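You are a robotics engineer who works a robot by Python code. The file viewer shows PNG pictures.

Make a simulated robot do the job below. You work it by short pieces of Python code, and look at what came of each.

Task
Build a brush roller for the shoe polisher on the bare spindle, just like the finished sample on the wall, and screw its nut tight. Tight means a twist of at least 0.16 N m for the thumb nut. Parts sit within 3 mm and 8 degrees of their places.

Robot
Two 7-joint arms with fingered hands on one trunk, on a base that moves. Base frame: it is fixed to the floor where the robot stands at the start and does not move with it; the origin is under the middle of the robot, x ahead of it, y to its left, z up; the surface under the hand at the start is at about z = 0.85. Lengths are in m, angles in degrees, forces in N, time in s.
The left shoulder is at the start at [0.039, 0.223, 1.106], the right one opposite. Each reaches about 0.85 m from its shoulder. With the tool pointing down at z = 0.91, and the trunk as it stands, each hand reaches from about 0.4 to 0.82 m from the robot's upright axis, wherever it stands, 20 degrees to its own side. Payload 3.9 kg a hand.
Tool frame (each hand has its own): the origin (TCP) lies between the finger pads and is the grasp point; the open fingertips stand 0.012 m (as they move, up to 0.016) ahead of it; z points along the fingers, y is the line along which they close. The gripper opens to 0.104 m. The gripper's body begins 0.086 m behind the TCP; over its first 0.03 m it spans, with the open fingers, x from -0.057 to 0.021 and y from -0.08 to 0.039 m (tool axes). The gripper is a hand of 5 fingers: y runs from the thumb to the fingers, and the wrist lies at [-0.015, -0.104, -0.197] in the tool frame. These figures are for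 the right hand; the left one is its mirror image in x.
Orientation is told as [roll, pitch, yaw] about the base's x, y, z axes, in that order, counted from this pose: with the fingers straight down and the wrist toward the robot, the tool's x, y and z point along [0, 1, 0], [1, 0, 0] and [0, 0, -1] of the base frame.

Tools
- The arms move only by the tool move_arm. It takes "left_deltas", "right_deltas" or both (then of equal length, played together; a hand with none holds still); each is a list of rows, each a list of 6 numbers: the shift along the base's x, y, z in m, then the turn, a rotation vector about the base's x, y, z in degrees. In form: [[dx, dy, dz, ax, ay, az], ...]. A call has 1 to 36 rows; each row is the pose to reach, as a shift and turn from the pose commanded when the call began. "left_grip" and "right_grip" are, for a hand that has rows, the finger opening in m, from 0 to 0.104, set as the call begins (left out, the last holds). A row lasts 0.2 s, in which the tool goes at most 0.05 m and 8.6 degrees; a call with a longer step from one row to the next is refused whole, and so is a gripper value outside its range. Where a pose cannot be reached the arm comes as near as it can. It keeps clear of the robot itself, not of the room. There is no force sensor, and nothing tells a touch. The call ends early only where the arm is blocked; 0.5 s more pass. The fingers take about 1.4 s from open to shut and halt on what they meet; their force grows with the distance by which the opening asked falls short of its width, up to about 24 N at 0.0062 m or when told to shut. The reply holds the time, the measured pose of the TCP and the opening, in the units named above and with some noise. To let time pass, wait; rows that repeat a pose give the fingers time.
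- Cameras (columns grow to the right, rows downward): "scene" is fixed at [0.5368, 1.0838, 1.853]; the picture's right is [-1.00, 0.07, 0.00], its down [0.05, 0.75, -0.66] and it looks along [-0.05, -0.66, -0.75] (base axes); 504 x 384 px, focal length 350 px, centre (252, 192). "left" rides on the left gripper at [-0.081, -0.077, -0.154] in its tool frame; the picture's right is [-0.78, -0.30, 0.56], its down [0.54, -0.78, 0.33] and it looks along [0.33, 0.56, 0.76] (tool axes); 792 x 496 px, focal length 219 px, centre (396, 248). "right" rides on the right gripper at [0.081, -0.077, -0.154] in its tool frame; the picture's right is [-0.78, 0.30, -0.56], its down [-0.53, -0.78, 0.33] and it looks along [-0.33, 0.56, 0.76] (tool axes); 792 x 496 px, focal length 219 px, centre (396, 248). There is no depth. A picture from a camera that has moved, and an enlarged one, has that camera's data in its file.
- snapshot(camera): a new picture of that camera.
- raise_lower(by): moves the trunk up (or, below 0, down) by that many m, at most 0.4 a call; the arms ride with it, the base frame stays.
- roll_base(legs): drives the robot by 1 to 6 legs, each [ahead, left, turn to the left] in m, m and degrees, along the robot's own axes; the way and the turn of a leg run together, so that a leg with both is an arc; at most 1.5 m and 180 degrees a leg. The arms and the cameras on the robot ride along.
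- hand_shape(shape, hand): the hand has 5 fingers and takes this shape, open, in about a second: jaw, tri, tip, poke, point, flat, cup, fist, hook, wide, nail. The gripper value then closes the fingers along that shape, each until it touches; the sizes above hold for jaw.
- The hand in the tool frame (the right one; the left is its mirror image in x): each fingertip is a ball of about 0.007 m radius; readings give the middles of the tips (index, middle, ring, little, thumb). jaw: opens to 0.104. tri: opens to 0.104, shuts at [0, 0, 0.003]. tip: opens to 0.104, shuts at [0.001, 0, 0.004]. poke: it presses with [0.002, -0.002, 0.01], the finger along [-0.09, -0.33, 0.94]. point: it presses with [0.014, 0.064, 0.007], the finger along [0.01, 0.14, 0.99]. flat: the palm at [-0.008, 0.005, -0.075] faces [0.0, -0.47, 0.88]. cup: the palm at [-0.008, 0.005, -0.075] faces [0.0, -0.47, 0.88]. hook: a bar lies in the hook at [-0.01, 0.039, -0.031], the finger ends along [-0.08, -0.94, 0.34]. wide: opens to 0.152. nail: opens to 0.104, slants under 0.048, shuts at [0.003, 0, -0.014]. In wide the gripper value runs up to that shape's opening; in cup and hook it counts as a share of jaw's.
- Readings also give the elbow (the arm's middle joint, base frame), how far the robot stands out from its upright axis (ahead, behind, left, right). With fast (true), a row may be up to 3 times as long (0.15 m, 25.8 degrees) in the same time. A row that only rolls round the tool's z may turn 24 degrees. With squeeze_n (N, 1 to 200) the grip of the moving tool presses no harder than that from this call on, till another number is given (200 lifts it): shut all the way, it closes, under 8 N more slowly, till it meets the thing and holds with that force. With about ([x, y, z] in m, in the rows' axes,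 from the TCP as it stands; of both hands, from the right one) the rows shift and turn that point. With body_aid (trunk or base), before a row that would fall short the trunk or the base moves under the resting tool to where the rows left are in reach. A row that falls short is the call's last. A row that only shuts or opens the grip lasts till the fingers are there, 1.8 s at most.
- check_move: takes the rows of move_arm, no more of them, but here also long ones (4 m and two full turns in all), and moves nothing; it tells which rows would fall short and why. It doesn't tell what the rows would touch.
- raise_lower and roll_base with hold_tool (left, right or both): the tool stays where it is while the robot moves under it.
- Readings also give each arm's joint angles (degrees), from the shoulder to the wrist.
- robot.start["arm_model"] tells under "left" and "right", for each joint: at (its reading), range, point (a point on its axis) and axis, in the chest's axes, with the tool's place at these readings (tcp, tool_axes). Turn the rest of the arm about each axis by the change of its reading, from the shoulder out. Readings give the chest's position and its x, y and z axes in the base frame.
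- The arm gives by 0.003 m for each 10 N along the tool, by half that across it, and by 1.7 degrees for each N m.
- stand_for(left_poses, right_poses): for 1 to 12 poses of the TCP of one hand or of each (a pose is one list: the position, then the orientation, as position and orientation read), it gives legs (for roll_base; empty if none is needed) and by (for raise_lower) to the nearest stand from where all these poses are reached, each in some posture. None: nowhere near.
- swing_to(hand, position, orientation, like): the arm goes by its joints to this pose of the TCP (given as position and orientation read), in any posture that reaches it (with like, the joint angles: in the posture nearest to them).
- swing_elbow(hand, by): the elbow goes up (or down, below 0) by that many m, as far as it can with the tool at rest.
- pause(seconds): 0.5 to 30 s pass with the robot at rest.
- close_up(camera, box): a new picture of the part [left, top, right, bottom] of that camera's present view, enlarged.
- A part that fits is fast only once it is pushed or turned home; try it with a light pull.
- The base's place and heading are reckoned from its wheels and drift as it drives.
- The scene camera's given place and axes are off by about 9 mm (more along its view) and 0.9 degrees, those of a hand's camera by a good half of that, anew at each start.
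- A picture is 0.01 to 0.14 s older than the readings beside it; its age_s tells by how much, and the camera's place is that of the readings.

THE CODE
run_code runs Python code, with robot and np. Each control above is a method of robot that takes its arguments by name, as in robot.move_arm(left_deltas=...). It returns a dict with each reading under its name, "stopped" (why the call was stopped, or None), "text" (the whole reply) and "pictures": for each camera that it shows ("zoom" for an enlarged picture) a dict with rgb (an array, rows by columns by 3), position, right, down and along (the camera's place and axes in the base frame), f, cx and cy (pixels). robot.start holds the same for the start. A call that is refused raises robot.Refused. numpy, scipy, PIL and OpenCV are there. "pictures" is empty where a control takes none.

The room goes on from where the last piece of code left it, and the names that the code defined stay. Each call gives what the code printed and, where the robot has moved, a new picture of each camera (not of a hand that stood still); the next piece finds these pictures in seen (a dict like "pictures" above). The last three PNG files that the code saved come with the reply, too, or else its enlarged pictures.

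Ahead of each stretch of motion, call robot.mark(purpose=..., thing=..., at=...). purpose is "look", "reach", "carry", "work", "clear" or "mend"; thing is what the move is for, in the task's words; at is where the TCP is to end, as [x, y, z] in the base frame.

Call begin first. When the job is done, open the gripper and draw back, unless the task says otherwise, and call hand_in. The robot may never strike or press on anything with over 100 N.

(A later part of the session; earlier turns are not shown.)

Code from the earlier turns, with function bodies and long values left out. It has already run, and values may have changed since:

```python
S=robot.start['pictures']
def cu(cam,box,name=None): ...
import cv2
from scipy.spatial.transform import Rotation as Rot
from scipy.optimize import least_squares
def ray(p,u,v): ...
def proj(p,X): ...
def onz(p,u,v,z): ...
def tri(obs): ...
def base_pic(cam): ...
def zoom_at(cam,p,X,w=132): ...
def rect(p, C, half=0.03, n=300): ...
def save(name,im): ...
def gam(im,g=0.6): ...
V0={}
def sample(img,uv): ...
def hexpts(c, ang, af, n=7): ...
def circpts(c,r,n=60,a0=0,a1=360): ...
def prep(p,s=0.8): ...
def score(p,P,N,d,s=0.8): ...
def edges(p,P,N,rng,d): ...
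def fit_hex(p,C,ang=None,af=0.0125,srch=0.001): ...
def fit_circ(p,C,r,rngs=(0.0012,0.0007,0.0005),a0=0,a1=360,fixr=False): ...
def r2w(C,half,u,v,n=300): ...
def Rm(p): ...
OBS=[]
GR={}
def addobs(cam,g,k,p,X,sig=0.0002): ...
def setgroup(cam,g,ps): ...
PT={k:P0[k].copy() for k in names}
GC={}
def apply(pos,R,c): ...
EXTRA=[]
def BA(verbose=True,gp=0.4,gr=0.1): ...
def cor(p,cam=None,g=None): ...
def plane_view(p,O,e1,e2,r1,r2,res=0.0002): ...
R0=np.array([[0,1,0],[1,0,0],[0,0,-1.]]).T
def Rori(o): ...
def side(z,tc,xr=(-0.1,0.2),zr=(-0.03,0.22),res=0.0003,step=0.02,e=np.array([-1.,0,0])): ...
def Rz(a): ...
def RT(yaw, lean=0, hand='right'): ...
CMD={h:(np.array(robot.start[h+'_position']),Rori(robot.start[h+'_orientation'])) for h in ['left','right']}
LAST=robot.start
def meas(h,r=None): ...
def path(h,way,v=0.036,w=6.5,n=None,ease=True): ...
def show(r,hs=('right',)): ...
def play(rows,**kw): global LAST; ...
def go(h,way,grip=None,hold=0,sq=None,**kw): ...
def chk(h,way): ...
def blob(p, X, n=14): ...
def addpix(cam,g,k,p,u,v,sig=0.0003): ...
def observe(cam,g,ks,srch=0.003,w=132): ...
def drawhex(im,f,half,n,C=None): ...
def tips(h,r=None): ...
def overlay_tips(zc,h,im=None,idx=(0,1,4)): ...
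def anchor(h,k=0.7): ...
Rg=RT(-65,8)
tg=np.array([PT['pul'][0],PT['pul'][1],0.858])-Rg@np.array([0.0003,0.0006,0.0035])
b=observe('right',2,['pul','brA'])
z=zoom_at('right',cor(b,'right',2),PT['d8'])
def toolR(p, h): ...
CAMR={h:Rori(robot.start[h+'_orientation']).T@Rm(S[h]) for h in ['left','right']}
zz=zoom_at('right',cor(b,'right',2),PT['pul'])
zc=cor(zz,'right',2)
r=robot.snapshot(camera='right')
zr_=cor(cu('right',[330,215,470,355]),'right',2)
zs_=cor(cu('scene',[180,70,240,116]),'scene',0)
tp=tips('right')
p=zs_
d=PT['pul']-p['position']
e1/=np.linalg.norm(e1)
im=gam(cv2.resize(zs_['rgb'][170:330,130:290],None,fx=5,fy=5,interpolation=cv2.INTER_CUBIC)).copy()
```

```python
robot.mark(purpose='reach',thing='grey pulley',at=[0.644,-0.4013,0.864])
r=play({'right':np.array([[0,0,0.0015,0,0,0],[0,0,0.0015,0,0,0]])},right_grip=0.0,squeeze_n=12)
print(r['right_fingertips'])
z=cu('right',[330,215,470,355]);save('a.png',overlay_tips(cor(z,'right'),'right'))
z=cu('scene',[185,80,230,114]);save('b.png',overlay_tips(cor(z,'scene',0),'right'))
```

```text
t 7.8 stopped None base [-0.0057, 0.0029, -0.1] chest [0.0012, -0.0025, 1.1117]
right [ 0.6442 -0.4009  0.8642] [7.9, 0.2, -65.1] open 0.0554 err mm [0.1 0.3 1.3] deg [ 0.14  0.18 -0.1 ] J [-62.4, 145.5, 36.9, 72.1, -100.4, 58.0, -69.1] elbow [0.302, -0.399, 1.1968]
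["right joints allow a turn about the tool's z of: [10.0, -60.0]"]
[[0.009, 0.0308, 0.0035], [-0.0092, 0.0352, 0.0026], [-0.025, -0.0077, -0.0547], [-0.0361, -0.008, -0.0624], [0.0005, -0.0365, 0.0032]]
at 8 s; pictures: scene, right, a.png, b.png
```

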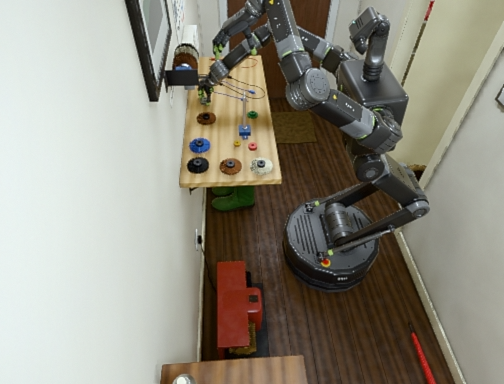

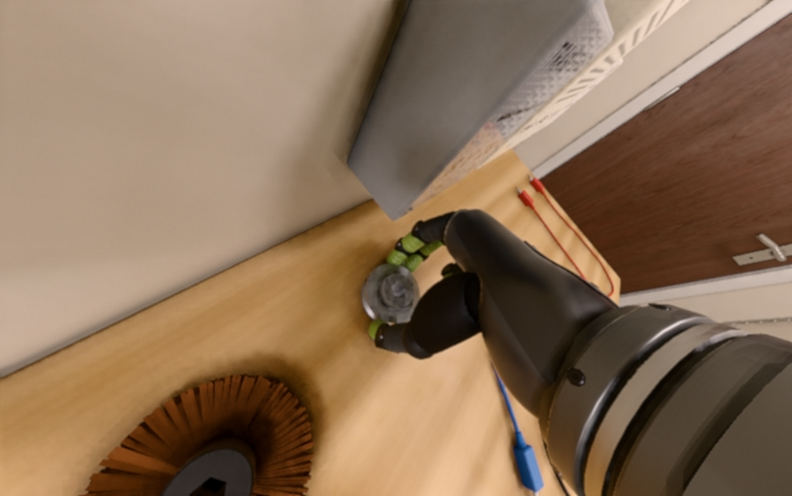

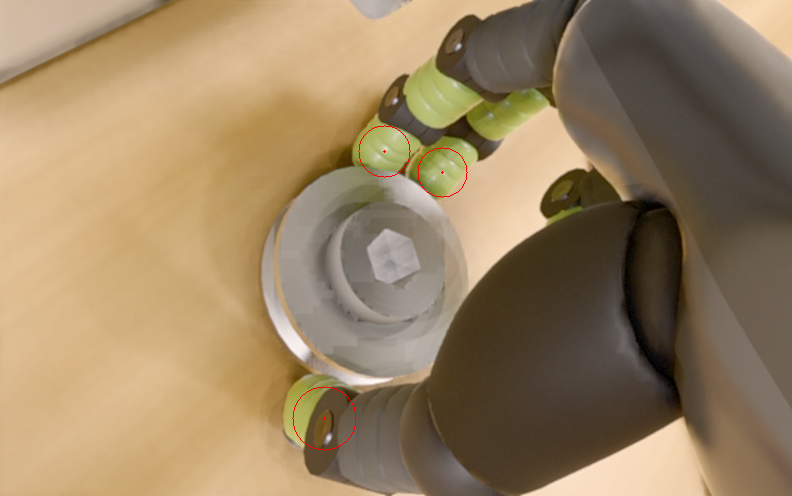

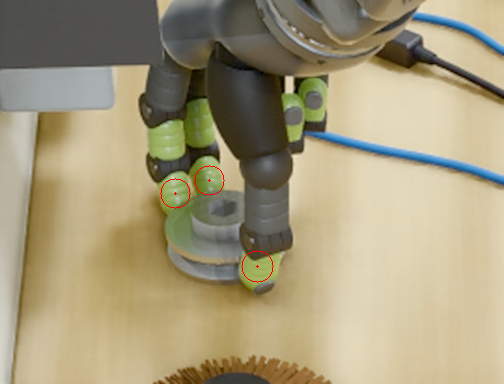

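```python
r=play({'right':np.array([[0,0,0.0022,0,0,0]]*3)},right_grip=0.0,squeeze_n=12)
print(r['right_fingertips'])
z=cu('right',[330,215,470,355]);save('a.png',overlay_tips(cor(z,'right'),'right'))
z=cu('scene',[185,80,230,114]);save('b.png',overlay_tips(cor(z,'scene',0),'right'))
```

```text
t 9.1 stopped None base [-0.0057, 0.0029, -0.1] chest [0.0008, -0.0014, 1.1134]
right [ 0.6438 -0.3997  0.865 ] [7.9, 0.2, -65.1] open 0.0435 err mm [-0.3  1.5 -0.1] deg [ 0.14  0.18 -0.1 ] J [-62.3, 145.5, 36.9, 72.1, -100.3, 58.1, -69.3] elbow [0.299, -0.3967, 1.1967]
["right joints allow a turn about the tool's z of: [10.0, -60.0]"]
[[0.0088, 0.0273, 0.0041], [-0.0089, 0.0281, 0.003], [-0.0252, -0.0087, -0.0596], [-0.0362, -0.0077, -0.066], [-0.0004, -0.0311, 0.0031]]
at 9 s; pictures: scene, right, a.png, b.png
```

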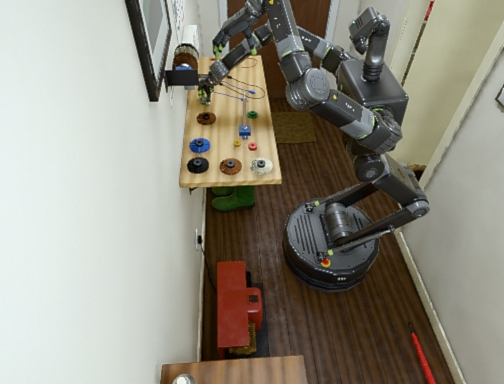

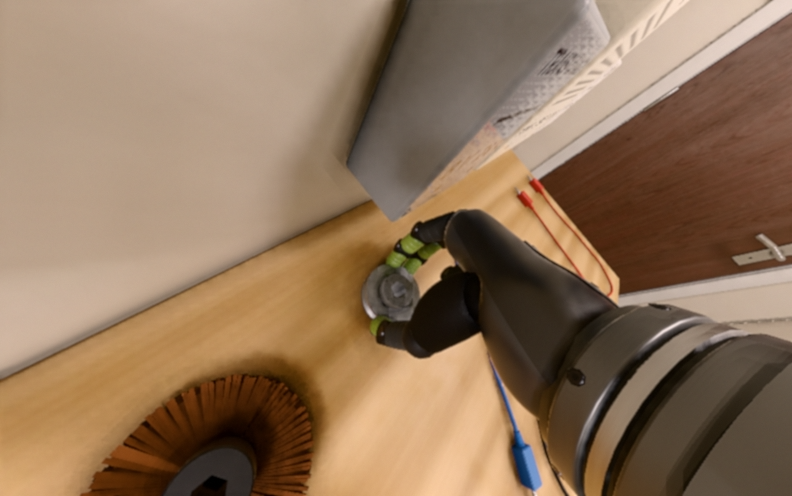

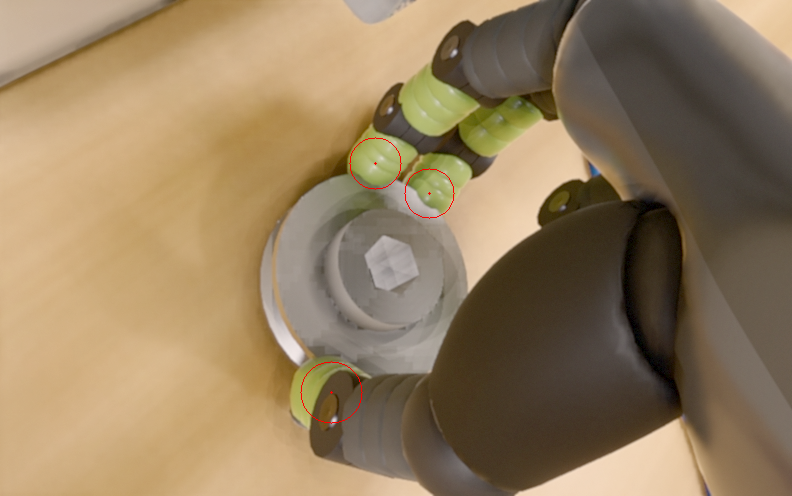

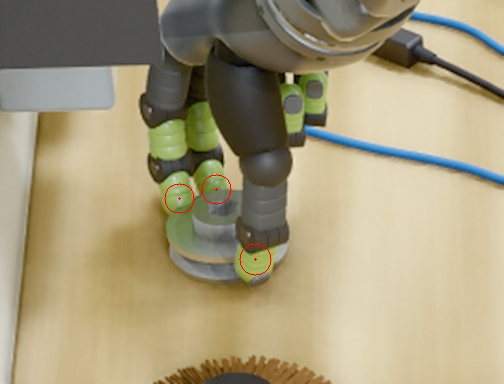

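```python
Ri=RT(-37.3,8)
tg=np.array([0.478,-0.192,1.088])
robot.mark(purpose='carry',thing='grey pulley',at=[0.468,-0.151,0.995])
way=[([0.634,-0.402,0.888],RT(-65,8)),([0.56,-0.34,1.0],RT(-54,8)),(tg,Ri)]
print(chk('right',way))
r=go('right',way,v=0.034)
print(r['right_fingertips'])
z=cu('right',[320,215,460,365]);save('a.png',overlay_tips(cor(z,'right'),'right'))
z=cu('scene',[215,60,275,106]);save('b.png',overlay_tips(cor(z,'scene',0),'right'))
```

```text
every row is in reach
t 12.4 stopped None base [-0.0057, 0.0029, -0.1] chest [-0.0004, -0.0011, 1.1096]
right [ 0.477  -0.1918  1.088 ] [8.0, 0.0, -37.0] open 0.0421 err mm [-1.   0.2  0. ] deg [ 0.  -0.   0.3] J [-29.7, 141.5, 57.3, 113.9, -88.7, 80.9, -74.3] elbow [0.2026, -0.4129, 1.3169]
["right joints allow a turn about the tool's z of: [30.0, -80.0]"]
[[0.0082, 0.0261, 0.0045], [-0.0088, 0.0264, 0.0035], [-0.0244, -0.0038, -0.0661], [-0.0371, -0.0056, -0.07], [-0.0004, -0.0311, 0.0031]]
at 12 s; pictures: scene, right, a.png, b.png
```

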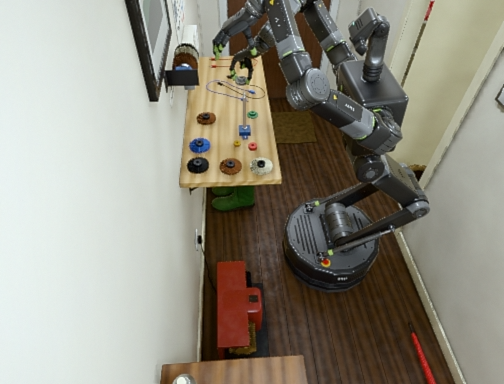

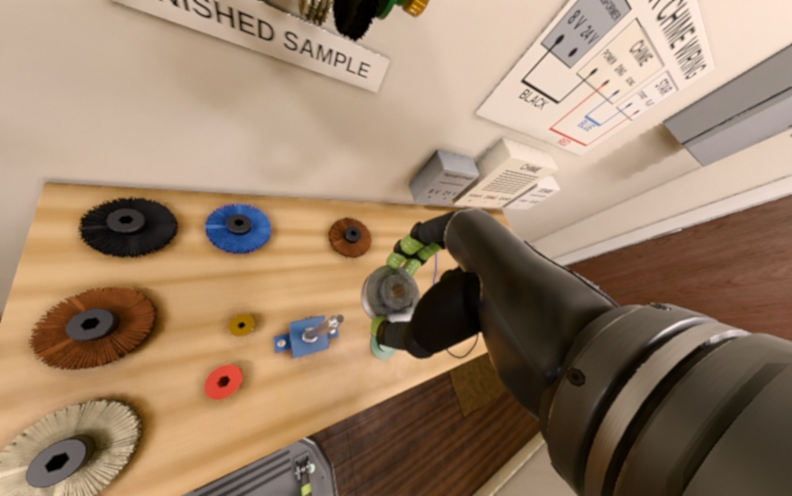

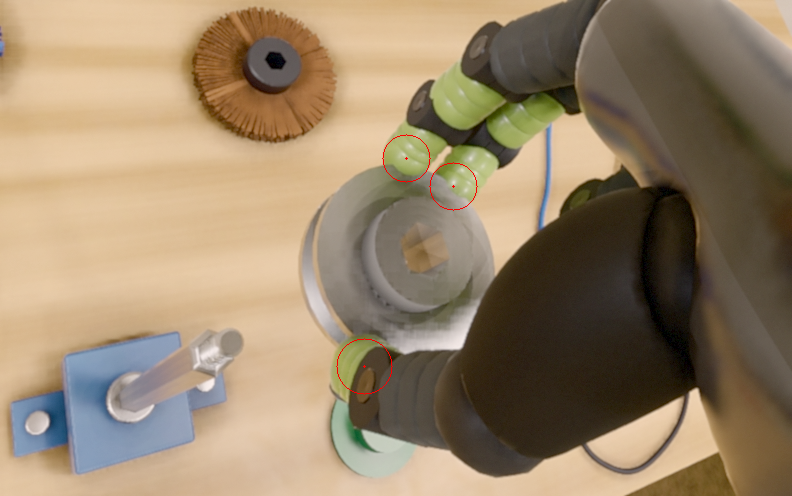

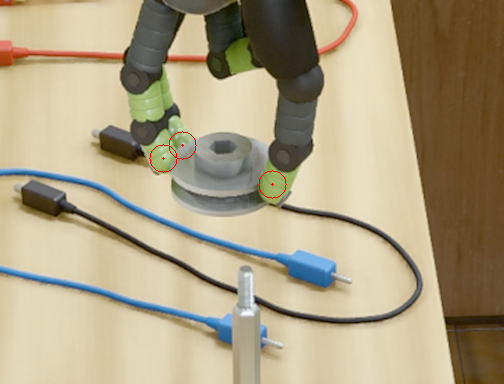

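```python
b=observe('right',3,['brA','brB','red','white','black','blue'])
bc=cor(b,'right',3)
zt=zoom_at('right',bc,PT['tip'],100);ztc=cor(zt,'right',3)
ft=fit_circ(ztc,PT['tip'],0.003,rngs=(0.001,0.0005,0.0003));print(ft,(ft['c']-PT['tip'])*1e3)
im=rect(ztc,PT['tip'],0.015,500).copy();c=ft['c']-PT['tip'];cv2.circle(im,(int(250-c[1]/0.03*500),int(250-c[0]/0.03*500)),int(ft['r']/0.03*500),(255,0,0),1)
im2=rect(ztc,PT['tip']-[0,0,0.0235],0.015,500)
save('a.png',np.hstack([im,im2]))
zl_=zoom_at('left',cor(S['left'],'left',0),meas('right')[0],132);save('b.png',zl_['rgb'])
```

```text
brA d mm [ 1.5 -0.3  0. ] ang 21.8 af 12.24 rms 0.014
brB d mm [1.1 1.4 0. ] ang 32.3 af 12.53 rms 0.019
red d mm [0.6 0.7 0. ] ang 24.5 af 12.48 rms 0.014
white d mm [0.5 1.2 0. ] ang 24.0 af 12.51 rms 0.022
black d mm [2.  1.5 0. ] ang 37.3 af 12.49 rms 0.020
blue d mm [1.8 0.6 0. ] ang 58.5 af 12.39 rms 0.017
{'c': array([ 0.4672, -0.1512,  1.0526]), 'r': np.float64(0.003468514783736758), 'rms': np.float64(0.07136945802782703)} [-0.2505 -0.4514  0.    ]
at 12 s; pictures: obs.png, a.png, b.png
```

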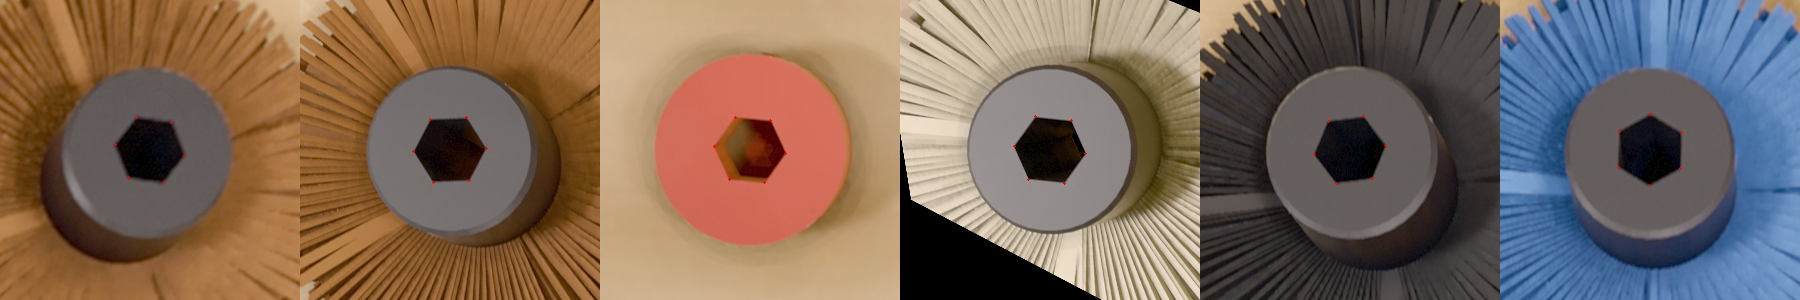

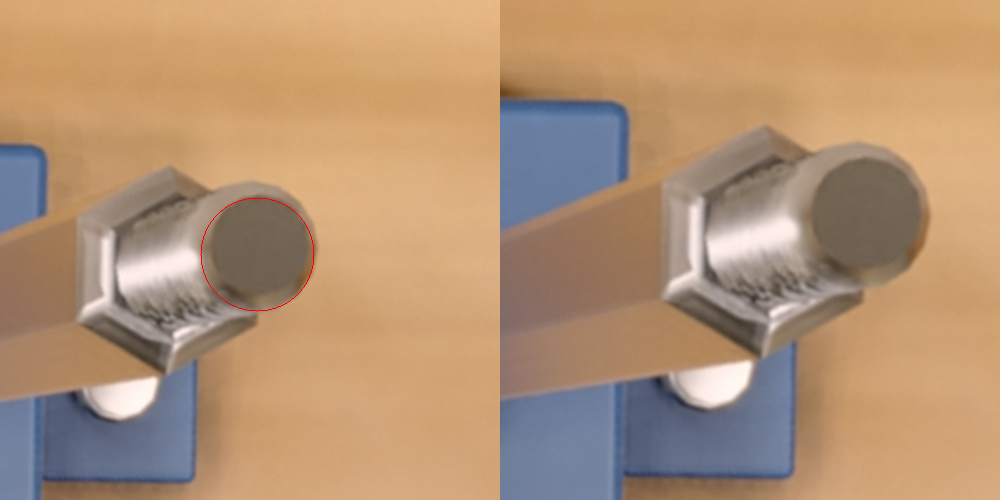

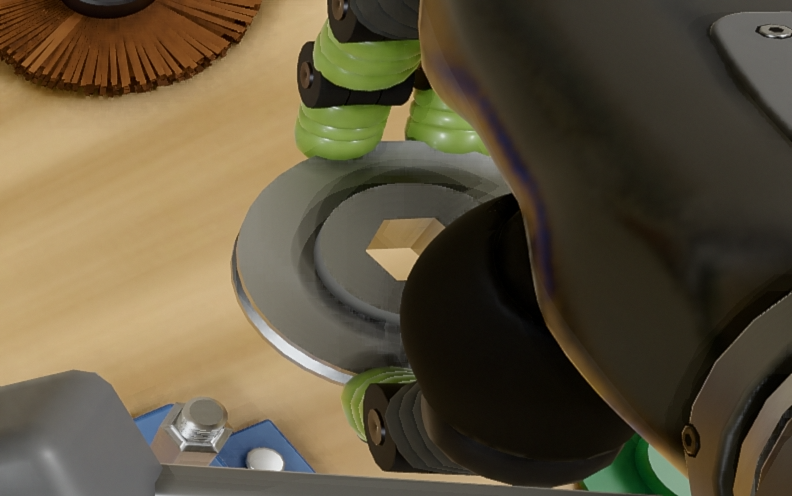

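```python
addobs('right',3,'tip',ztc,r2w(PT['tip'],0.015,260.5,246,500),0.0001)
# convert: addobs used corrected camera -> same pixel, fine
PT['hexc']=PT['tip']-[0,0,0.0235];addobs('right',3,'hexc',ztc,r2w(PT['hexc'],0.015,264,241.5,500),0.0001)
EXTRA.append(lambda P:(P['hexc'][:2]-P['tip'][:2])/0.0001)
BA()
def part_model(m):
    # list of (name,P,N) in part frame (origin: centre of top face)
    out=[]
    for e in m:
        if e[0]=='hex': P,N=hexpts([0,0,0],0,0.0124,7)
        else: P,N=circpts([0,0,-e[2]],e[1],e[5] if len(e)>5 else 40,e[3],e[4])
        out.append((P,N))
    return np.vstack([a for a,b in out]),np.vstack([b for a,b in out])
def fit_part(views,c,R,rngs=(0.0012,0.0008,0.0005,0.0004),prior=None,verbose=True):
    # views: list of (picture, model list); angles in the part frame
    c=np.array(c,float);R=np.array(R)
    for rng in rngs:
        D=[]
        for p,m in views:
            P,N=part_model(m);Pw=c+P@R.T;Nw=N@R.T;px=np.linalg.norm(c-p['position'])/p['f']
            E,gm=edges(p,Pw,Nw,max(rng,1.5*px),max(0.7*px,0.00012))
            Tw=np.cross(R[:,2],Nw);t2=proj(p,Pw+Tw*1e-4)-proj(p,Pw);n2=np.c_[-t2[:,1],t2[:,0]];n2/=np.linalg.norm(n2,axis=1)[:,None]
            D.append((p,P,proj(p,E),n2,np.clip(gm/np.median(gm),0.1,1)))
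        def f(x):
            R2=Rot.from_rotvec(np.radians(x[3:])).as_matrix()@R;c2=c+x[:3]/1e3
            rr=[w*((proj(p,c2+P@R2.T)-uv)*n2).sum(1) for p,P,uv,n2,w in D]
            return np.concatenate(rr+[x*0.02])
        o=least_squares(f,np.zeros(6),loss='cauchy',f_scale=0.6);c=c+o.x[:3]/1e3;R=Rot.from_rotvec(np.radians(o.x[3:])).as_matrix()@R
    sd=np.sqrt(np.diag(np.linalg.inv(o.jac.T@o.jac)))*0.6
    if verbose: print('c',c,'rpy',Rot.from_matrix(R).as_euler('xyz',degrees=True).round(2),'sd',sd.round(2),'med px',np.median(np.abs(o.fun)).round(2))
    return c,R
def draw_part(views,c,R,name='fit.png',size=500,half=0.036):
    ims=[]
    for p,m in views:
        u,v=proj(p,c)[0];hp=half*p['f']/((c-p['position'])@p['along']);s=size/(2*hp)
        M=np.array([[s,0,-(u-hp)*s+0.5*s-0.5],[0,s,-(v-hp)*s+0.5*s-0.5]]);im=cv2.warpAffine(gam(p['rgb'],0.7),M,(size,size),flags=cv2.INTER_CUBIC)
        P,N=part_model(m)
        for a,b_ in (proj(p,c+P@R.T)-[u-hp,v-hp])*s: cv2.circle(im,(int(a),int(b_)),1,(255,0,0),-1)
        ims.append(im)
    save(name,np.hstack(ims))
bc=cor(b,'right',3);tcp,Rt=meas('right')
c0=tcp+Rt@np.array([0,-0.002,0.0035])+[0,0,0.0105]
vr=cor(zoom_at('right',bc,c0,100),'right',3);vs=cor(zoom_at('scene',cor(S['scene'],'scene',0),c0,50),'scene',0);vl=cor(zl_,'left',0)
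full=[('hex',),('c',0.014,0,0,360),('c',0.026,0.0075,0,360),('c',0.026,0.022,0,360)]
f=fit_hex(vr,c0,None,0.0124,0.003);print(f)
draw_part([(vr,full),(vs,full),(vl,full)],f['c'],Rz(f['ang']-60*(f['ang']>30)))
```

```text
left [ 4.   -0.12 -4.76 -0.49 -0.19  0.16] [1.61 1.39 1.79 0.14 0.13 0.13]
right [-3.    0.35 -2.69  0.23  0.58 -0.48] [1.39 1.17 1.77 0.1  0.11 0.13]
scene [-4.97  8.84  7.92  0.01  0.57  0.31] [3.27 2.64 3.45 0.08 0.1  0.13]
('left', 0) [ 0.07 -0.   -0.08 -0.05 -0.02  0.02]
('right', 0) [ 0.15  0.01 -0.2   0.07  0.01  0.01]
('right', 1) [ 0.21 -0.25 -0.34  0.04  0.02 -0.  ]
('right', 2) [-0.01  0.1  -0.02 -0.02 -0.    0.  ]
('right', 3) [-0.4   0.15  0.51 -0.07  0.04 -0.07]
black [0.67   0.0539 0.8748] [1.5 1.5 2.1]
blue [ 0.6645 -0.0681  0.8745] [1.4 1.3 2.2]
brA [ 0.6376 -0.2566  0.8738] [1.1 1.1 2.2]
brB [0.539  0.0703 0.8746] [1.5 1.5 2.2]
d24 [ 0.6816 -0.4649  0.9473] [1.  1.  2.2]
d8 [ 0.6827 -0.4189  0.9472] [1.1 1.  2.3]
green [ 0.421  -0.2766  0.8629] [1.  1.1 2.3]
hexc [ 0.4669 -0.1505  1.0303] [1.  1.1 2.3]
nut [ 0.5053 -0.0644  0.8635] [1.3 1.3 2.2]
pul [ 0.6447 -0.4008  0.8692] [1.  1.  2.2]
red [ 0.44   -0.0429  0.8639] [1.3 1.3 2.2]
tip [ 0.4668 -0.1505  1.0524] [1.  1.1 2.2]
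white [0.4163 0.077  0.8743] [1.5 1.5 2.2]
rms 0.22264551556655382
{'c': array([ 0.4742, -0.1907,  1.095 ]), 'ang': np.float64(1.5660269826655704), 'af': np.float64(0.012582944174974275), 'rms': np.float64(0.023289193973729118)}
at 12 s; pictures: fit.png
```

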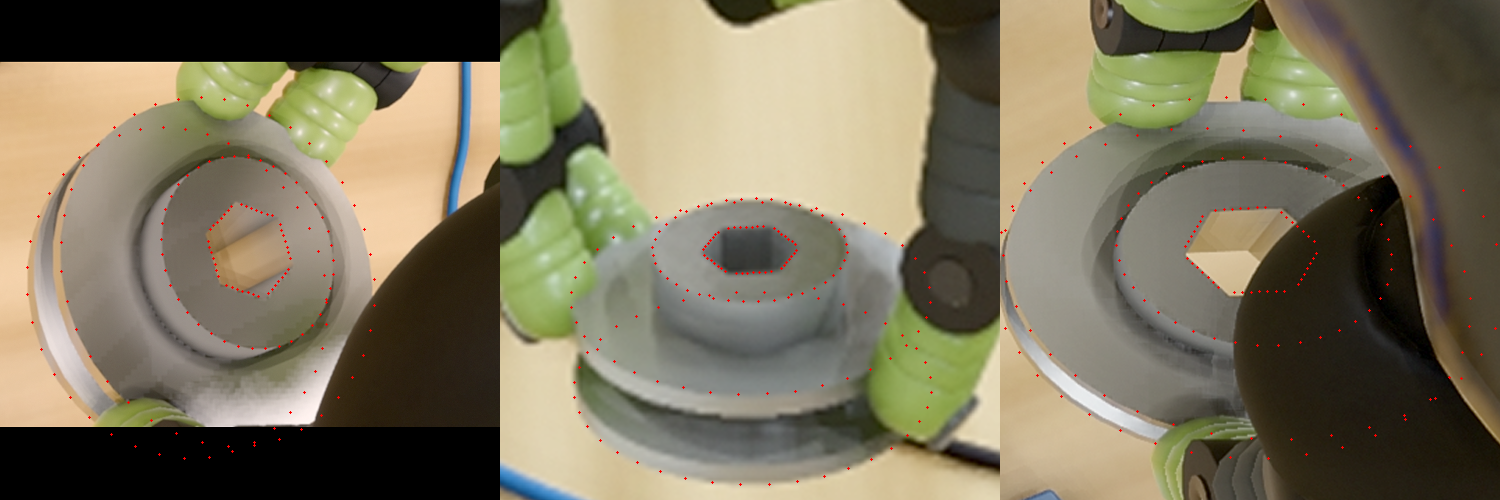

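```python
vr=cor(zoom_at('right',bc,c0,132),'right',3)
views=[(vr,[('hex',),('c',0.014,0,0,200),('c',0.026,0.0075,20,140),('c',0.026,0.022,65,130,20)]),
       (vs,[('hex',),('c',0.026,0.0075,15,130,20),('c',0.026,0.022,15,130,20),('c',0.014,0,230,310,8)]),
       (vl,[('c',0.014,0,0,160,20),('c',0.026,0.0075,40,140,25)])]
c,Rp=fit_part(views,f['c'],Rz(1.5))
fit_part(views[:1],c,Rp);fit_part(views[:2],c,Rp)
draw_part(views,c,Rp)
print('tcp',tcp,'cam',GR['right',3][0],'tip',PT['tip'])
```

```text
c [ 0.4742 -0.1907  1.095 ] rpy [-0.21  0.78  0.46] sd [0.02 0.04 0.06 0.13 0.26 1.15] med px 0.28
c [ 0.4742 -0.1905  1.0956] rpy [-0.31  0.73  1.45] sd [0.05 0.12 0.29 0.15 0.29 1.55] med px 0.34
c [ 0.4742 -0.1908  1.0949] rpy [-0.11  0.69  0.41] sd [0.02 0.04 0.06 0.14 0.26 1.24] med px 0.26
tcp [ 0.477  -0.1918  1.088 ] cam [ 0.451  -0.0997  1.2536] tip [ 0.4668 -0.1505  1.0524]
at 12 s; pictures: fit.png
```

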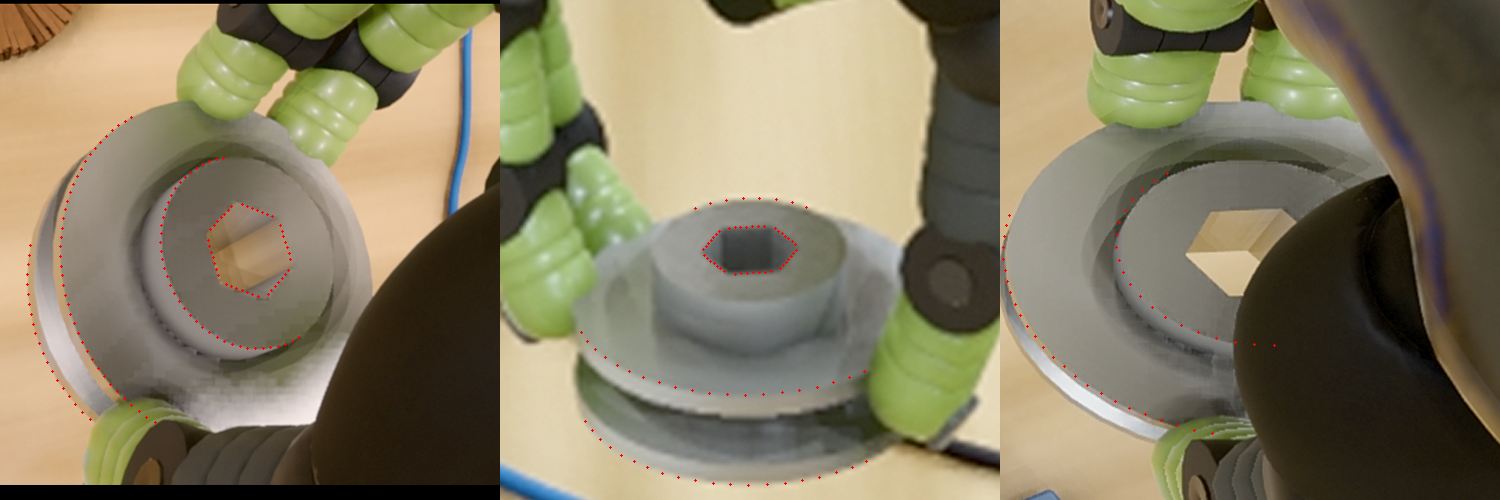

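```python
SPA=-0.9
def tool_for(h,c,Rp,c2,Rp2):
    # commanded tool pose that takes the part from (c,Rp) to (c2,Rp2)
    dR=Rp2@Rp.T;p,R=CMD[h];return c2+dR@(p-c),dR@R
def axis_at(z): return np.array([PT['tip'][0],PT['tip'][1],z])
Rp=Rot.from_euler('xyz',[-0.2,0.75,0.8],degrees=True).as_matrix()
w1=tool_for('right',c,Rp,axis_at(1.088)+[0.0005,-0.003,0],Rz(SPA));w2=tool_for('right',c,Rp,axis_at(1.079),Rz(SPA));w3=tool_for('right',c,Rp,axis_at(1.0585),Rz(SPA))
robot.mark(purpose='carry',thing='grey pulley',at=[0.469,-0.151,0.995])
r=go('right',[w1,w2,w3],v=0.012)
b=observe('right',4,['brB','red','white','black','blue'])
BA(False);print(GC['right',4],PT['tip'])
c0=axis_at(1.0585);bc=cor(b,'right',4)
vr=cor(zoom_at('right',bc,c0,132),'right',4);vs=cor(zoom_at('scene',cor(S['scene'],'scene',0),c0,50),'scene',0);vl=cor(zoom_at('left',cor(S['left'],'left',0),c0,100),'left',0)
views=[(vr,[('hex',),('c',0.014,0,0,200),('c',0.026,0.0075,20,140)]),
       (vs,[('hex',),('c',0.026,0.0075,15,130,20),('c',0.026,0.022,15,130,20),('c',0.014,0,230,310,8)])]
c,Rp=fit_part(views,c0,Rz(SPA));print((c-c0)*1e3)
draw_part(views+[(vl,full)],c,Rp)
```

```text
t 14.3 stopped None base [-0.0057, 0.0029, -0.1] chest [0.001, -0.0026, 1.1089]
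right [ 0.4699 -0.1499  1.0527] [8.7, -0.3, -38.7] open 0.0421 err mm [-0.8  1.9  1.1] deg [0.17 0.08 0.3 ] J [-38.0, 145.8, 63.7, 117.1, -93.4, 84.4, -62.1] elbow [0.24, -0.3935, 1.304]
["right joints allow a turn about the tool's z of: [10.0, -80.0]"]
brB d mm [-0.1 -1.6  0. ] ang 32.3 af 12.39 rms 0.011
red d mm [ 0.4 -0.9  0. ] ang 24.8 af 12.13 rms 0.030
white d mm [ 0.6 -1.5  0. ] ang 24.0 af 12.40 rms 0.015
black d mm [-0.9 -1.6  0. ] ang 37.4 af 12.34 rms 0.015
blue d mm [-0.8 -1.   0. ] ang 58.8 af 12.26 rms 0.017
[ 0.3481 -0.0595 -0.7768  0.007  -0.0966  0.0285] [ 0.4675 -0.1507  1.0525]
c [ 0.4676 -0.1486  1.0594] rpy [0.86 0.65 0.31] sd [0.03 0.05 0.08 0.23 0.33 0.99] med px 0.33
[0.1019 2.1104 0.9394]
at 14 s; pictures: scene, right, obs.png, fit.png
```

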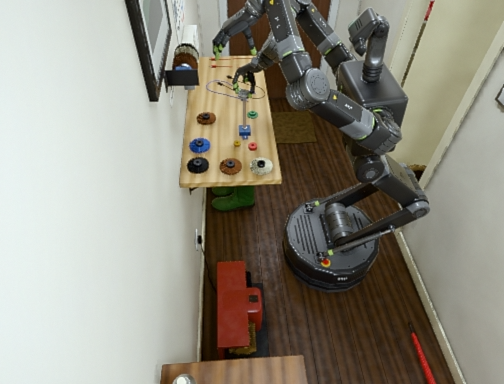

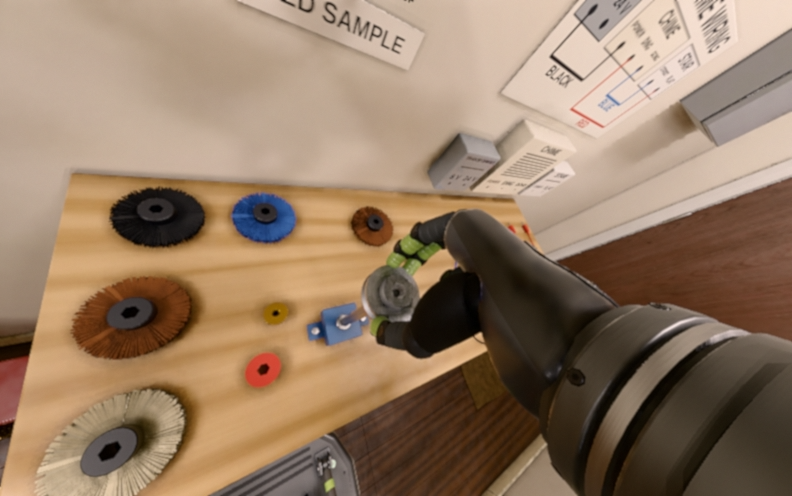

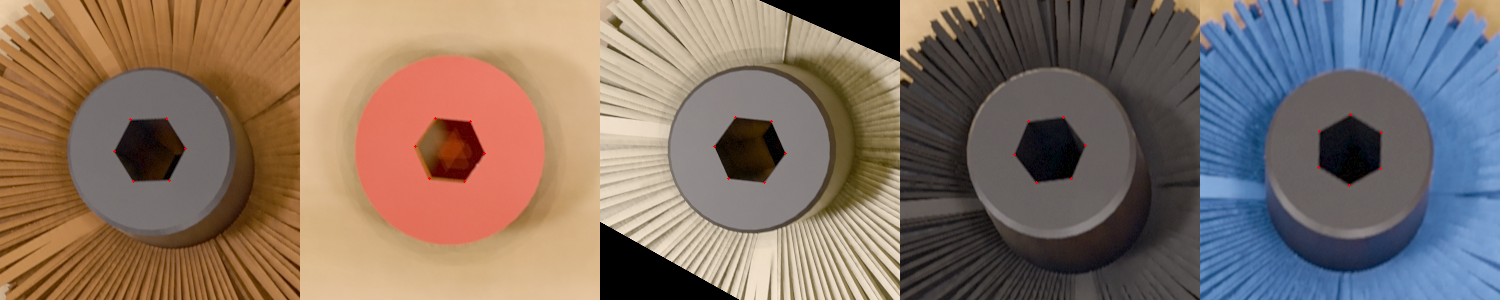

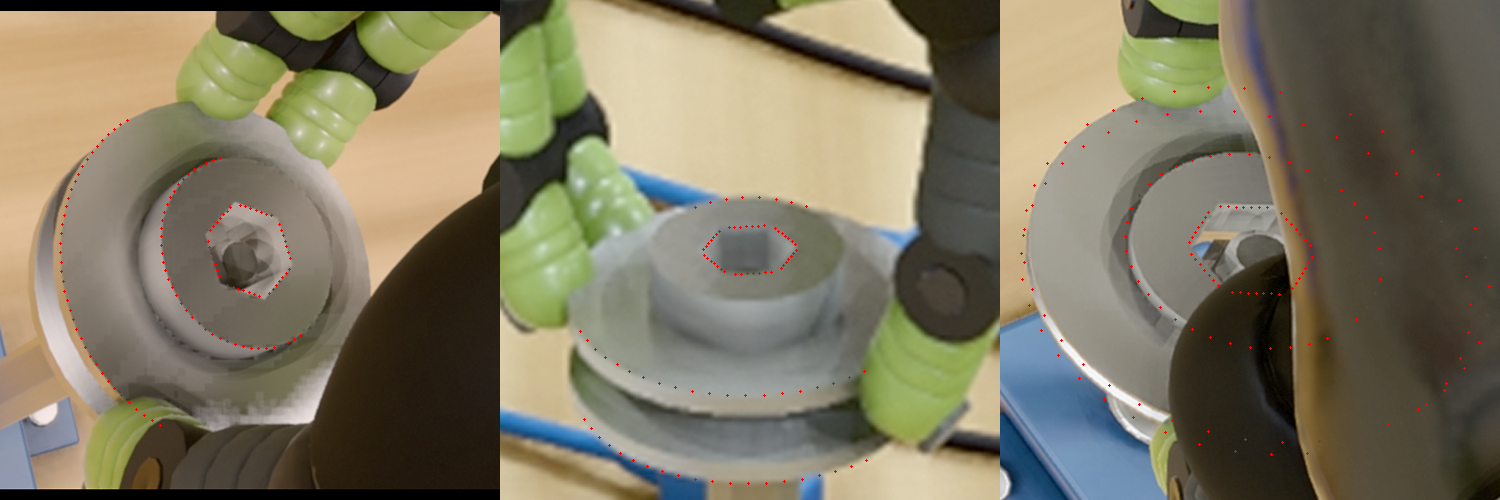

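```python
AM=robot.start['arm_model']
def chest(r=None):
    r=r or LAST;A=np.array(r['chest axes']).T;U,_,Vt=np.linalg.svd(A);return np.array(r['chest position']),U@Vt
def fk(h,q,r=None,full=False):
    m=AM[h];Rw=np.eye(3);t=np.zeros(3);pts=[]
    for i in range(7):
        a=np.array(m['axis'][i]);a/=np.linalg.norm(a);p=np.array(m['point'][i]);pts.append(Rw@p+t)
        Rj=Rot.from_rotvec(a*np.radians(q[i]-m['at'][i])).as_matrix()
        t=Rw@(p-Rj@p)+t;Rw=Rw@Rj
    cp,cR=chest(r);X=cp+cR@(Rw@np.array(m['tcp'])+t);R=cR@Rw@np.array(m['tool_axes']).T
    return (X,R,np.array([cp+cR@p for p in pts])) if full else (X,R)
def ik(h,X,R,q0,ez=None,r=None,lim=True,wc=0):
    rg=np.array(AM[h]['range'])
    def f(q):
        x,Rr,pts=fk(h,q,r,True);e=np.r_[(x-X)*1e3,Rot.from_matrix(Rr@R.T).as_rotvec(degrees=True)*5]
        return np.r_[e,(pts[3][2]-ez)*100 if ez is not None else 0,(q-q0)*0.002,wc*((q-rg.mean(1))/(rg[:,1]-rg[:,0])*2)**3]
    o=least_squares(f,np.clip(q0,rg[:,0]+.1,rg[:,1]-.1),bounds=(rg[:,0],rg[:,1]) if lim else (-np.inf,np.inf))
    return o.x,np.linalg.norm(o.fun[:6]),fk(h,o.x,r,True)[2][3]
q=np.array(LAST['right_joint angles']);print(fk('right',q)[0],LAST['right_position'])
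X,R=meas('right')
for dz in [0,-0.055]:
    qq=q
    for ez in [1.33,1.30,1.27,1.24,1.2,1.15,1.1,1.05,1.0,0.95,0.9]:
        qq,e,el=ik('right',X+[0,0,dz],R,qq,ez);print(dz,ez,qq.round(0),round(e,2),el)
p,R=CMD['right']
print(chk('right',[(p+[0,-0.002,-0.01*i],R) for i in range(0,7)]))
```

```text
[ 0.4695 -0.1504  1.0545] [0.4699, -0.1499, 1.0527]
0 1.33 [-36. 147.  60. 117. -92.  82. -62.] 0.31 [ 0.2357 -0.3874  1.3122]
0 1.3 [-39. 146.  64. 117. -94.  85. -62.] 0.0 [ 0.2432 -0.3931  1.3   ]
0 1.27 [-46. 143.  73. 117. -97.  92. -63.] 0.0 [ 0.2598 -0.4038  1.27  ]
0 1.24 [ -54.  142.   82.  117. -101.   98.  -64.] 0.0 [ 0.2748 -0.4097  1.24  ]
0 1.2 [ -64.  142.   94.  117. -106.  107.  -66.] 0.0 [ 0.2927 -0.4109  1.2   ]
0 1.15 [ -66.  142.   96.  117. -107.  108.  -66.] 0.1 [ 0.296  -0.4104  1.1918]
0 1.1 [ -66.  142.   96.  117. -107.  108.  -66.] 0.23 [ 0.2959 -0.4105  1.1918]
0 1.05 [ -66.  142.   96.  117. -107.  108.  -66.] 0.35 [ 0.2958 -0.4106  1.1917]
0 1.0 [ -66.  142.   96.  117. -107.  108.  -66.] 0.47 [ 0.2957 -0.4108  1.1917]
0 0.95 [ -66.  142.   96.  117. -107.  108.  -66.] 0.6 [ 0.2956 -0.4109  1.1917]
0 0.9 [ -66.  142.   96.  117. -107.  108.  -66.] 0.72 [ 0.2955 -0.411   1.1916]
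-0.055 1.33 [ -42.  147.   58.  121. -100.   80.  -55.] 0.79 [ 0.2578 -0.3877  1.2884]
-0.055 1.3 [ -42.  147.   59.  121. -100.   80.  -55.] 0.24 [ 0.2587 -0.3877  1.2874]
-0.055 1.27 [ -46.  145.   63.  121. -102.   84.  -56.] 0.0 [ 0.2662 -0.3957  1.27  ]
-0.055 1.24 [ -53.  143.   72.  121. -105.   90.  -57.] 0.0 [ 0.2776 -0.4061  1.24  ]
-0.055 1.2 [ -63.  141.   83.  121. -109.   98.  -60.] 0.0 [ 0.2906 -0.4137  1.2   ]
-0.055 1.15 [ -66.  141.   86.  121. -111.  101.  -61.] 0.1 [ 0.2942 -0.4148  1.1875]
-0.055 1.1 [ -66.  141.   86.  121. -111.  101.  -61.] 0.22 [ 0.2941 -0.4149  1.1874]
-0.055 1.05 [ -66.  141.   86.  121. -111.  101.  -61.] 0.35 [ 0.294  -0.415   1.1874]
-0.055 1.0 [ -66.  141.   86.  121. -111.  101.  -61.] 0.48 [ 0.2939 -0.4152  1.1874]
-0.055 0.95 [ -66.  141.   86.  121. -111.  101.  -61.] 0.61 [ 0.2938 -0.4153  1.1874]
-0.055 0.9 [ -66.  141.   86.  121. -111.  101.  -61.] 0.74 [ 0.2937 -0.4154  1.1873]
every row is in reach
at 14 s; pictures: scene
```

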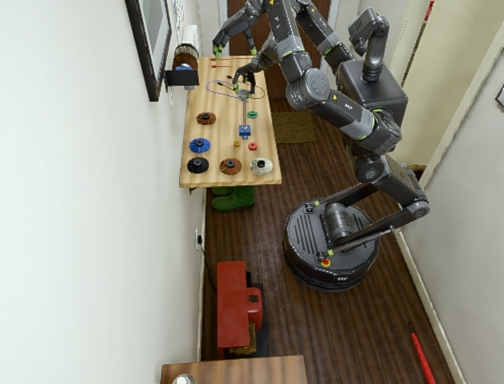

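```python
Rp=Rot.from_euler('xyz',[0.4,0.5,0.3],degrees=True).as_matrix()
p0,R0_=CMD['right']
w1=tool_for('right',c,Rp,axis_at(1.0585),Rz(SPA));w2=tool_for('right',c,Rp,axis_at(1.0485),Rz(SPA))
def rowof(h,w): return np.r_[w[0]-CMD[h][0],Rot.from_matrix(w[1]@CMD[h][1].T).as_rotvec(degrees=True)]
a,b_=rowof('right',w1),rowof('right',w2)
rows=np.array([a,a]+[a+(b_-a)*t for t in (0.2,0.4,0.6,0.8,1.0)])
r=play({'right':rows});print(r['right_fingertips'])
def look_part(h,g,c0,R0p,models,ks,w=132):
    b=observe(h,g,ks);BA(False);bc=cor(b,h,g)
    vr=cor(zoom_at(h,bc,c0,w),h,g);vs=cor(zoom_at('scene',cor(S['scene'],'scene',0),c0,50),'scene',0)
    views=[(vr,models[0]),(vs,models[1])]
    c,Rp=fit_part(views,c0,R0p,rngs=(0.002,0.0012,0.0008,0.0005,0.0004));print('off axis mm',((c-axis_at(c0[2]))*1e3).round(2))
    draw_part(views,c,Rp);return c,Rp,views
mpul=[[('hex',),('c',0.014,0,0,200),('c',0.026,0.0075,20,140)],[('hex',),('c',0.026,0.0075,15,130,20),('c',0.026,0.022,15,130,20),('c',0.014,0,230,310,8)]]
c,Rp,views=look_part('right',5,axis_at(1.0485),Rz(SPA),mpul,['brB','red','white','black','blue'])
```

```text
t 16.1 stopped None base [-0.0057, 0.0029, -0.1] chest [0.0005, -0.0017, 1.1089]
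right [ 0.4706 -0.1529  1.0405] [8.7, -0.9, -40.2] open 0.042 err mm [ 0.   1.2 -0.2] deg [0.19 0.11 0.  ] J [-42.2, 145.0, 66.5, 118.0, -96.4, 87.8, -59.6] elbow [0.2511, -0.395, 1.2838]
["right joints allow a turn about the tool's z of: [10.0, -90.0]"]
[[0.0082, 0.0261, 0.0045], [-0.0088, 0.0264, 0.0035], [-0.0244, -0.0038, -0.0661], [-0.0371, -0.0056, -0.07], [0.0, -0.0317, 0.0031]]
brB d mm [-0.5 -0.6  0. ] ang 32.1 af 12.44 rms 0.013
red d mm [-0.5 -0.4  0. ] ang 24.7 af 12.03 rms 0.038
white d mm [-0.3 -0.4  0. ] ang 23.9 af 12.45 rms 0.017
black d mm [-0.8 -0.8  0. ] ang 37.3 af 12.41 rms 0.016
blue d mm [-1.1 -0.6  0. ] ang 58.8 af 12.31 rms 0.014
c [ 0.4667 -0.1506  1.0473] rpy [ 0.68 -0.04 -4.23] sd [0.03 0.05 0.08 0.28 0.29 1.08] med px 0.38
off axis mm [-0.8   0.28 -1.19]
at 16 s; pictures: scene, right, obs.png, fit.png
```

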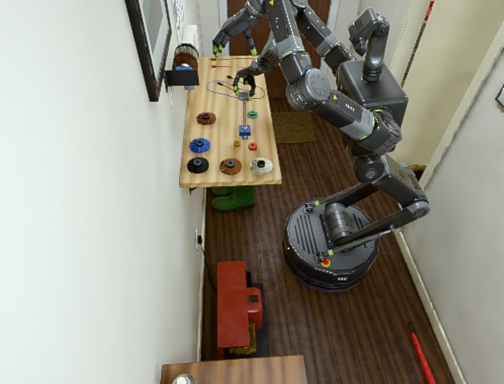

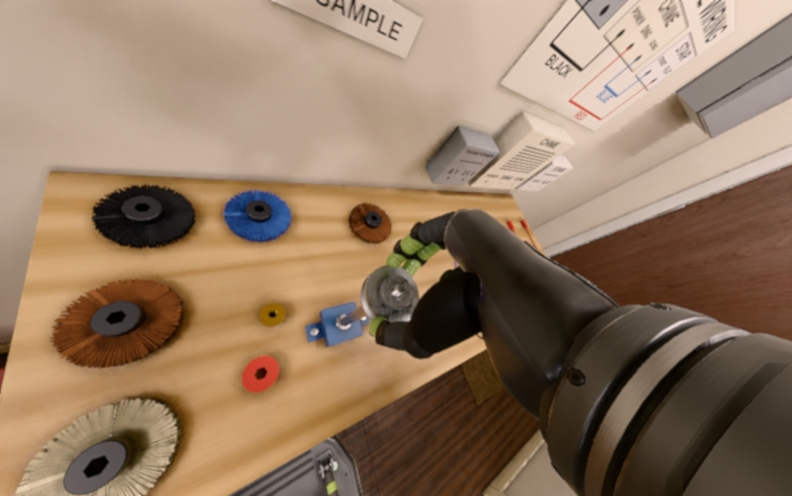

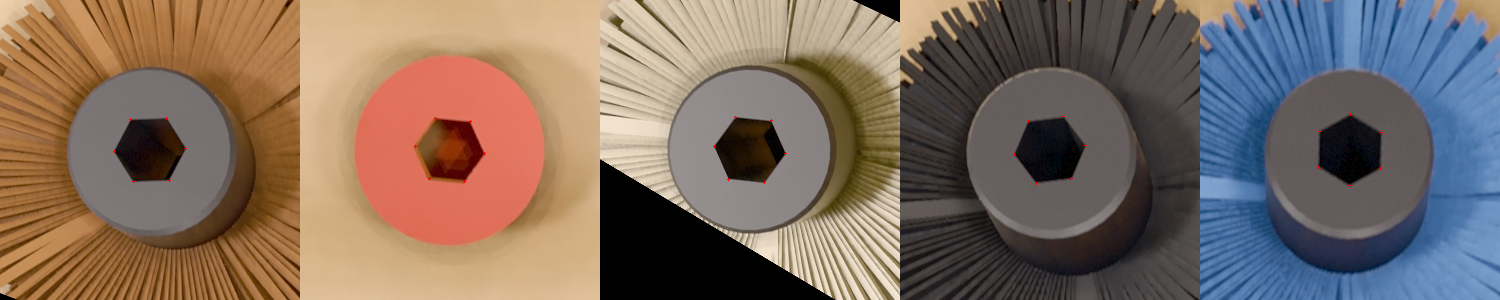

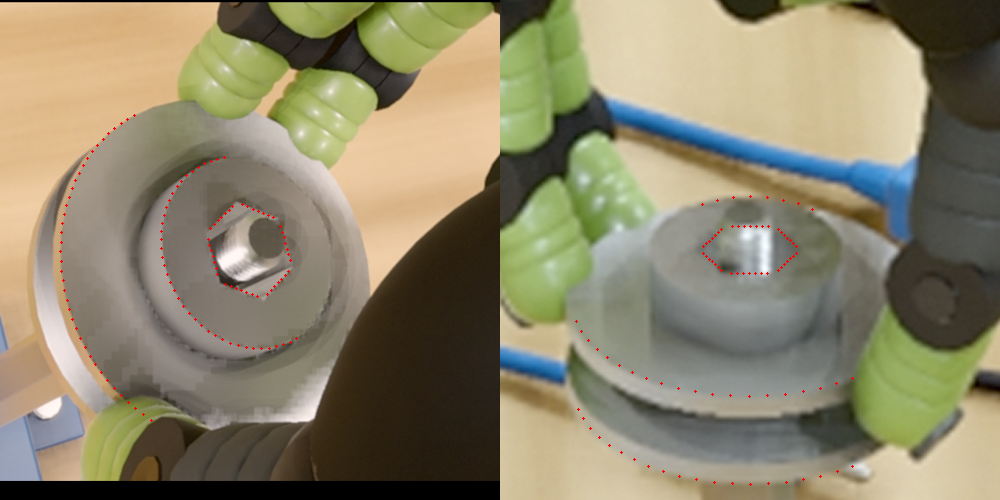

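```python
p,R=CMD['right']
r=go('right',[(p+[0.0004,0,-0.044],R)],v=0.008);print(r['right_fingertips'])
z=cu('right',[340,215,480,365]);save('a.png',gam(z['rgb']))
z=cu('scene',[215,66,275,126]);save('b.png',gam(z['rgb']))
```

```text
t 17.8 stopped None base [-0.0057, 0.0029, -0.1] chest [-0.0007, 0.0008, 1.1089]
right [ 0.4706 -0.1514  0.9982] [8.7, -1.0, -40.2] open 0.0416 err mm [-0.4  2.7  1.5] deg [0.12 0.03 0.  ] J [-46.6, 145.6, 63.5, 120.9, -102.1, 85.4, -54.2] elbow [0.2654, -0.3937, 1.2704]
["right joints allow a turn about the tool's z of: [10.0, -90.0]"]
[[0.0082, 0.0261, 0.0045], [-0.0088, 0.0264, 0.0035], [-0.0244, -0.0038, -0.0661], [-0.0371, -0.0056, -0.07], [-0.0001, -0.0318, 0.0034]]
at 18 s; pictures: scene, right, a.png, b.png
```

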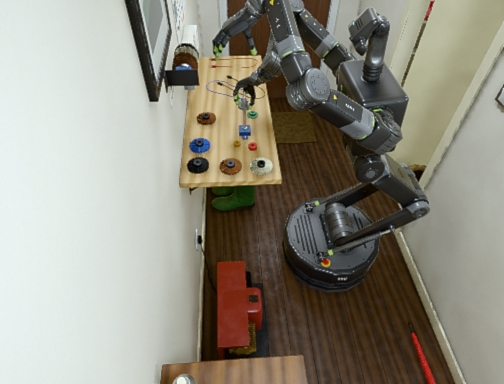

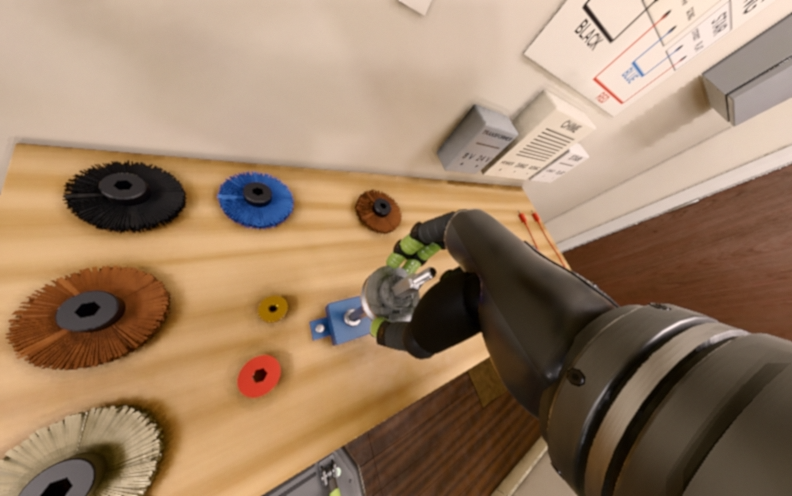

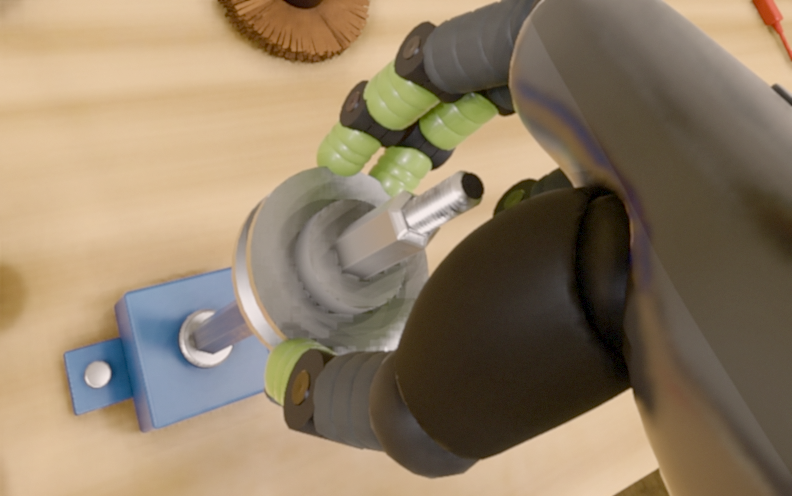

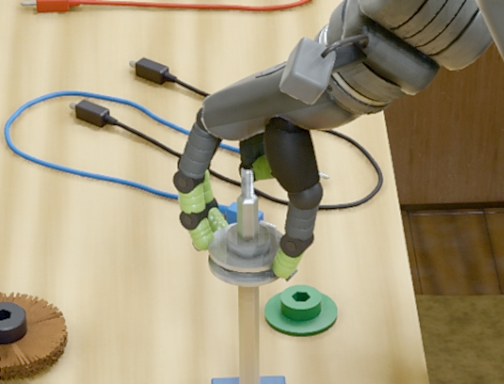

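```python
p,R=CMD['right']
r=go('right',[(p+[-0.0002,0.0017,-0.012],R)],v=0.008)
robot.mark(purpose='clear',thing='grey pulley',at=CMD['right'][0].tolist())
r=play({'right':np.zeros((1,6))},right_grip=0.068);print(r['right_fingertips'])
z=cu('right',[310,215,480,365]);save('a.png',gam(z['rgb']))
z=cu('scene',[215,80,275,145]);save('b.png',gam(z['rgb']))
```

```text
t 18.6 stopped None base [-0.0057, 0.0029, -0.1] chest [0.0006, -0.0009, 1.1107]
right [ 0.4704 -0.1512  0.9842] [8.7, -1.0, -40.2] open 0.0415 err mm [-0.4  1.2 -0.5] deg [0.12 0.03 0.  ] J [-47.7, 146.1, 62.5, 121.4, -103.6, 84.6, -52.6] elbow [0.2703, -0.3888, 1.2673]
["right joints allow a turn about the tool's z of: [10.0, -90.0]"]
t 20.4 stopped None base [-0.0057, 0.0029, -0.1] chest [0.0006, -0.0008, 1.1108]
right [ 0.4708 -0.1507  0.9845] [8.7, -1.0, -40.2] open 0.0681 err mm [ 0.   1.7 -0.2] deg [0.12 0.03 0.  ] J [-47.7, 146.2, 62.5, 121.3, -103.6, 84.6, -52.6] elbow [0.2703, -0.3888, 1.2673]
["right joints allow a turn about the tool's z of: [10.0, -90.0]"]
[[0.0085, 0.0411, 0.0035], [-0.0089, 0.0411, 0.0041], [-0.0258, -0.0063, -0.056], [-0.0364, -0.008, -0.062], [0.0005, -0.042, 0.0036]]
at 20 s; pictures: scene, right, a.png, b.png
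```

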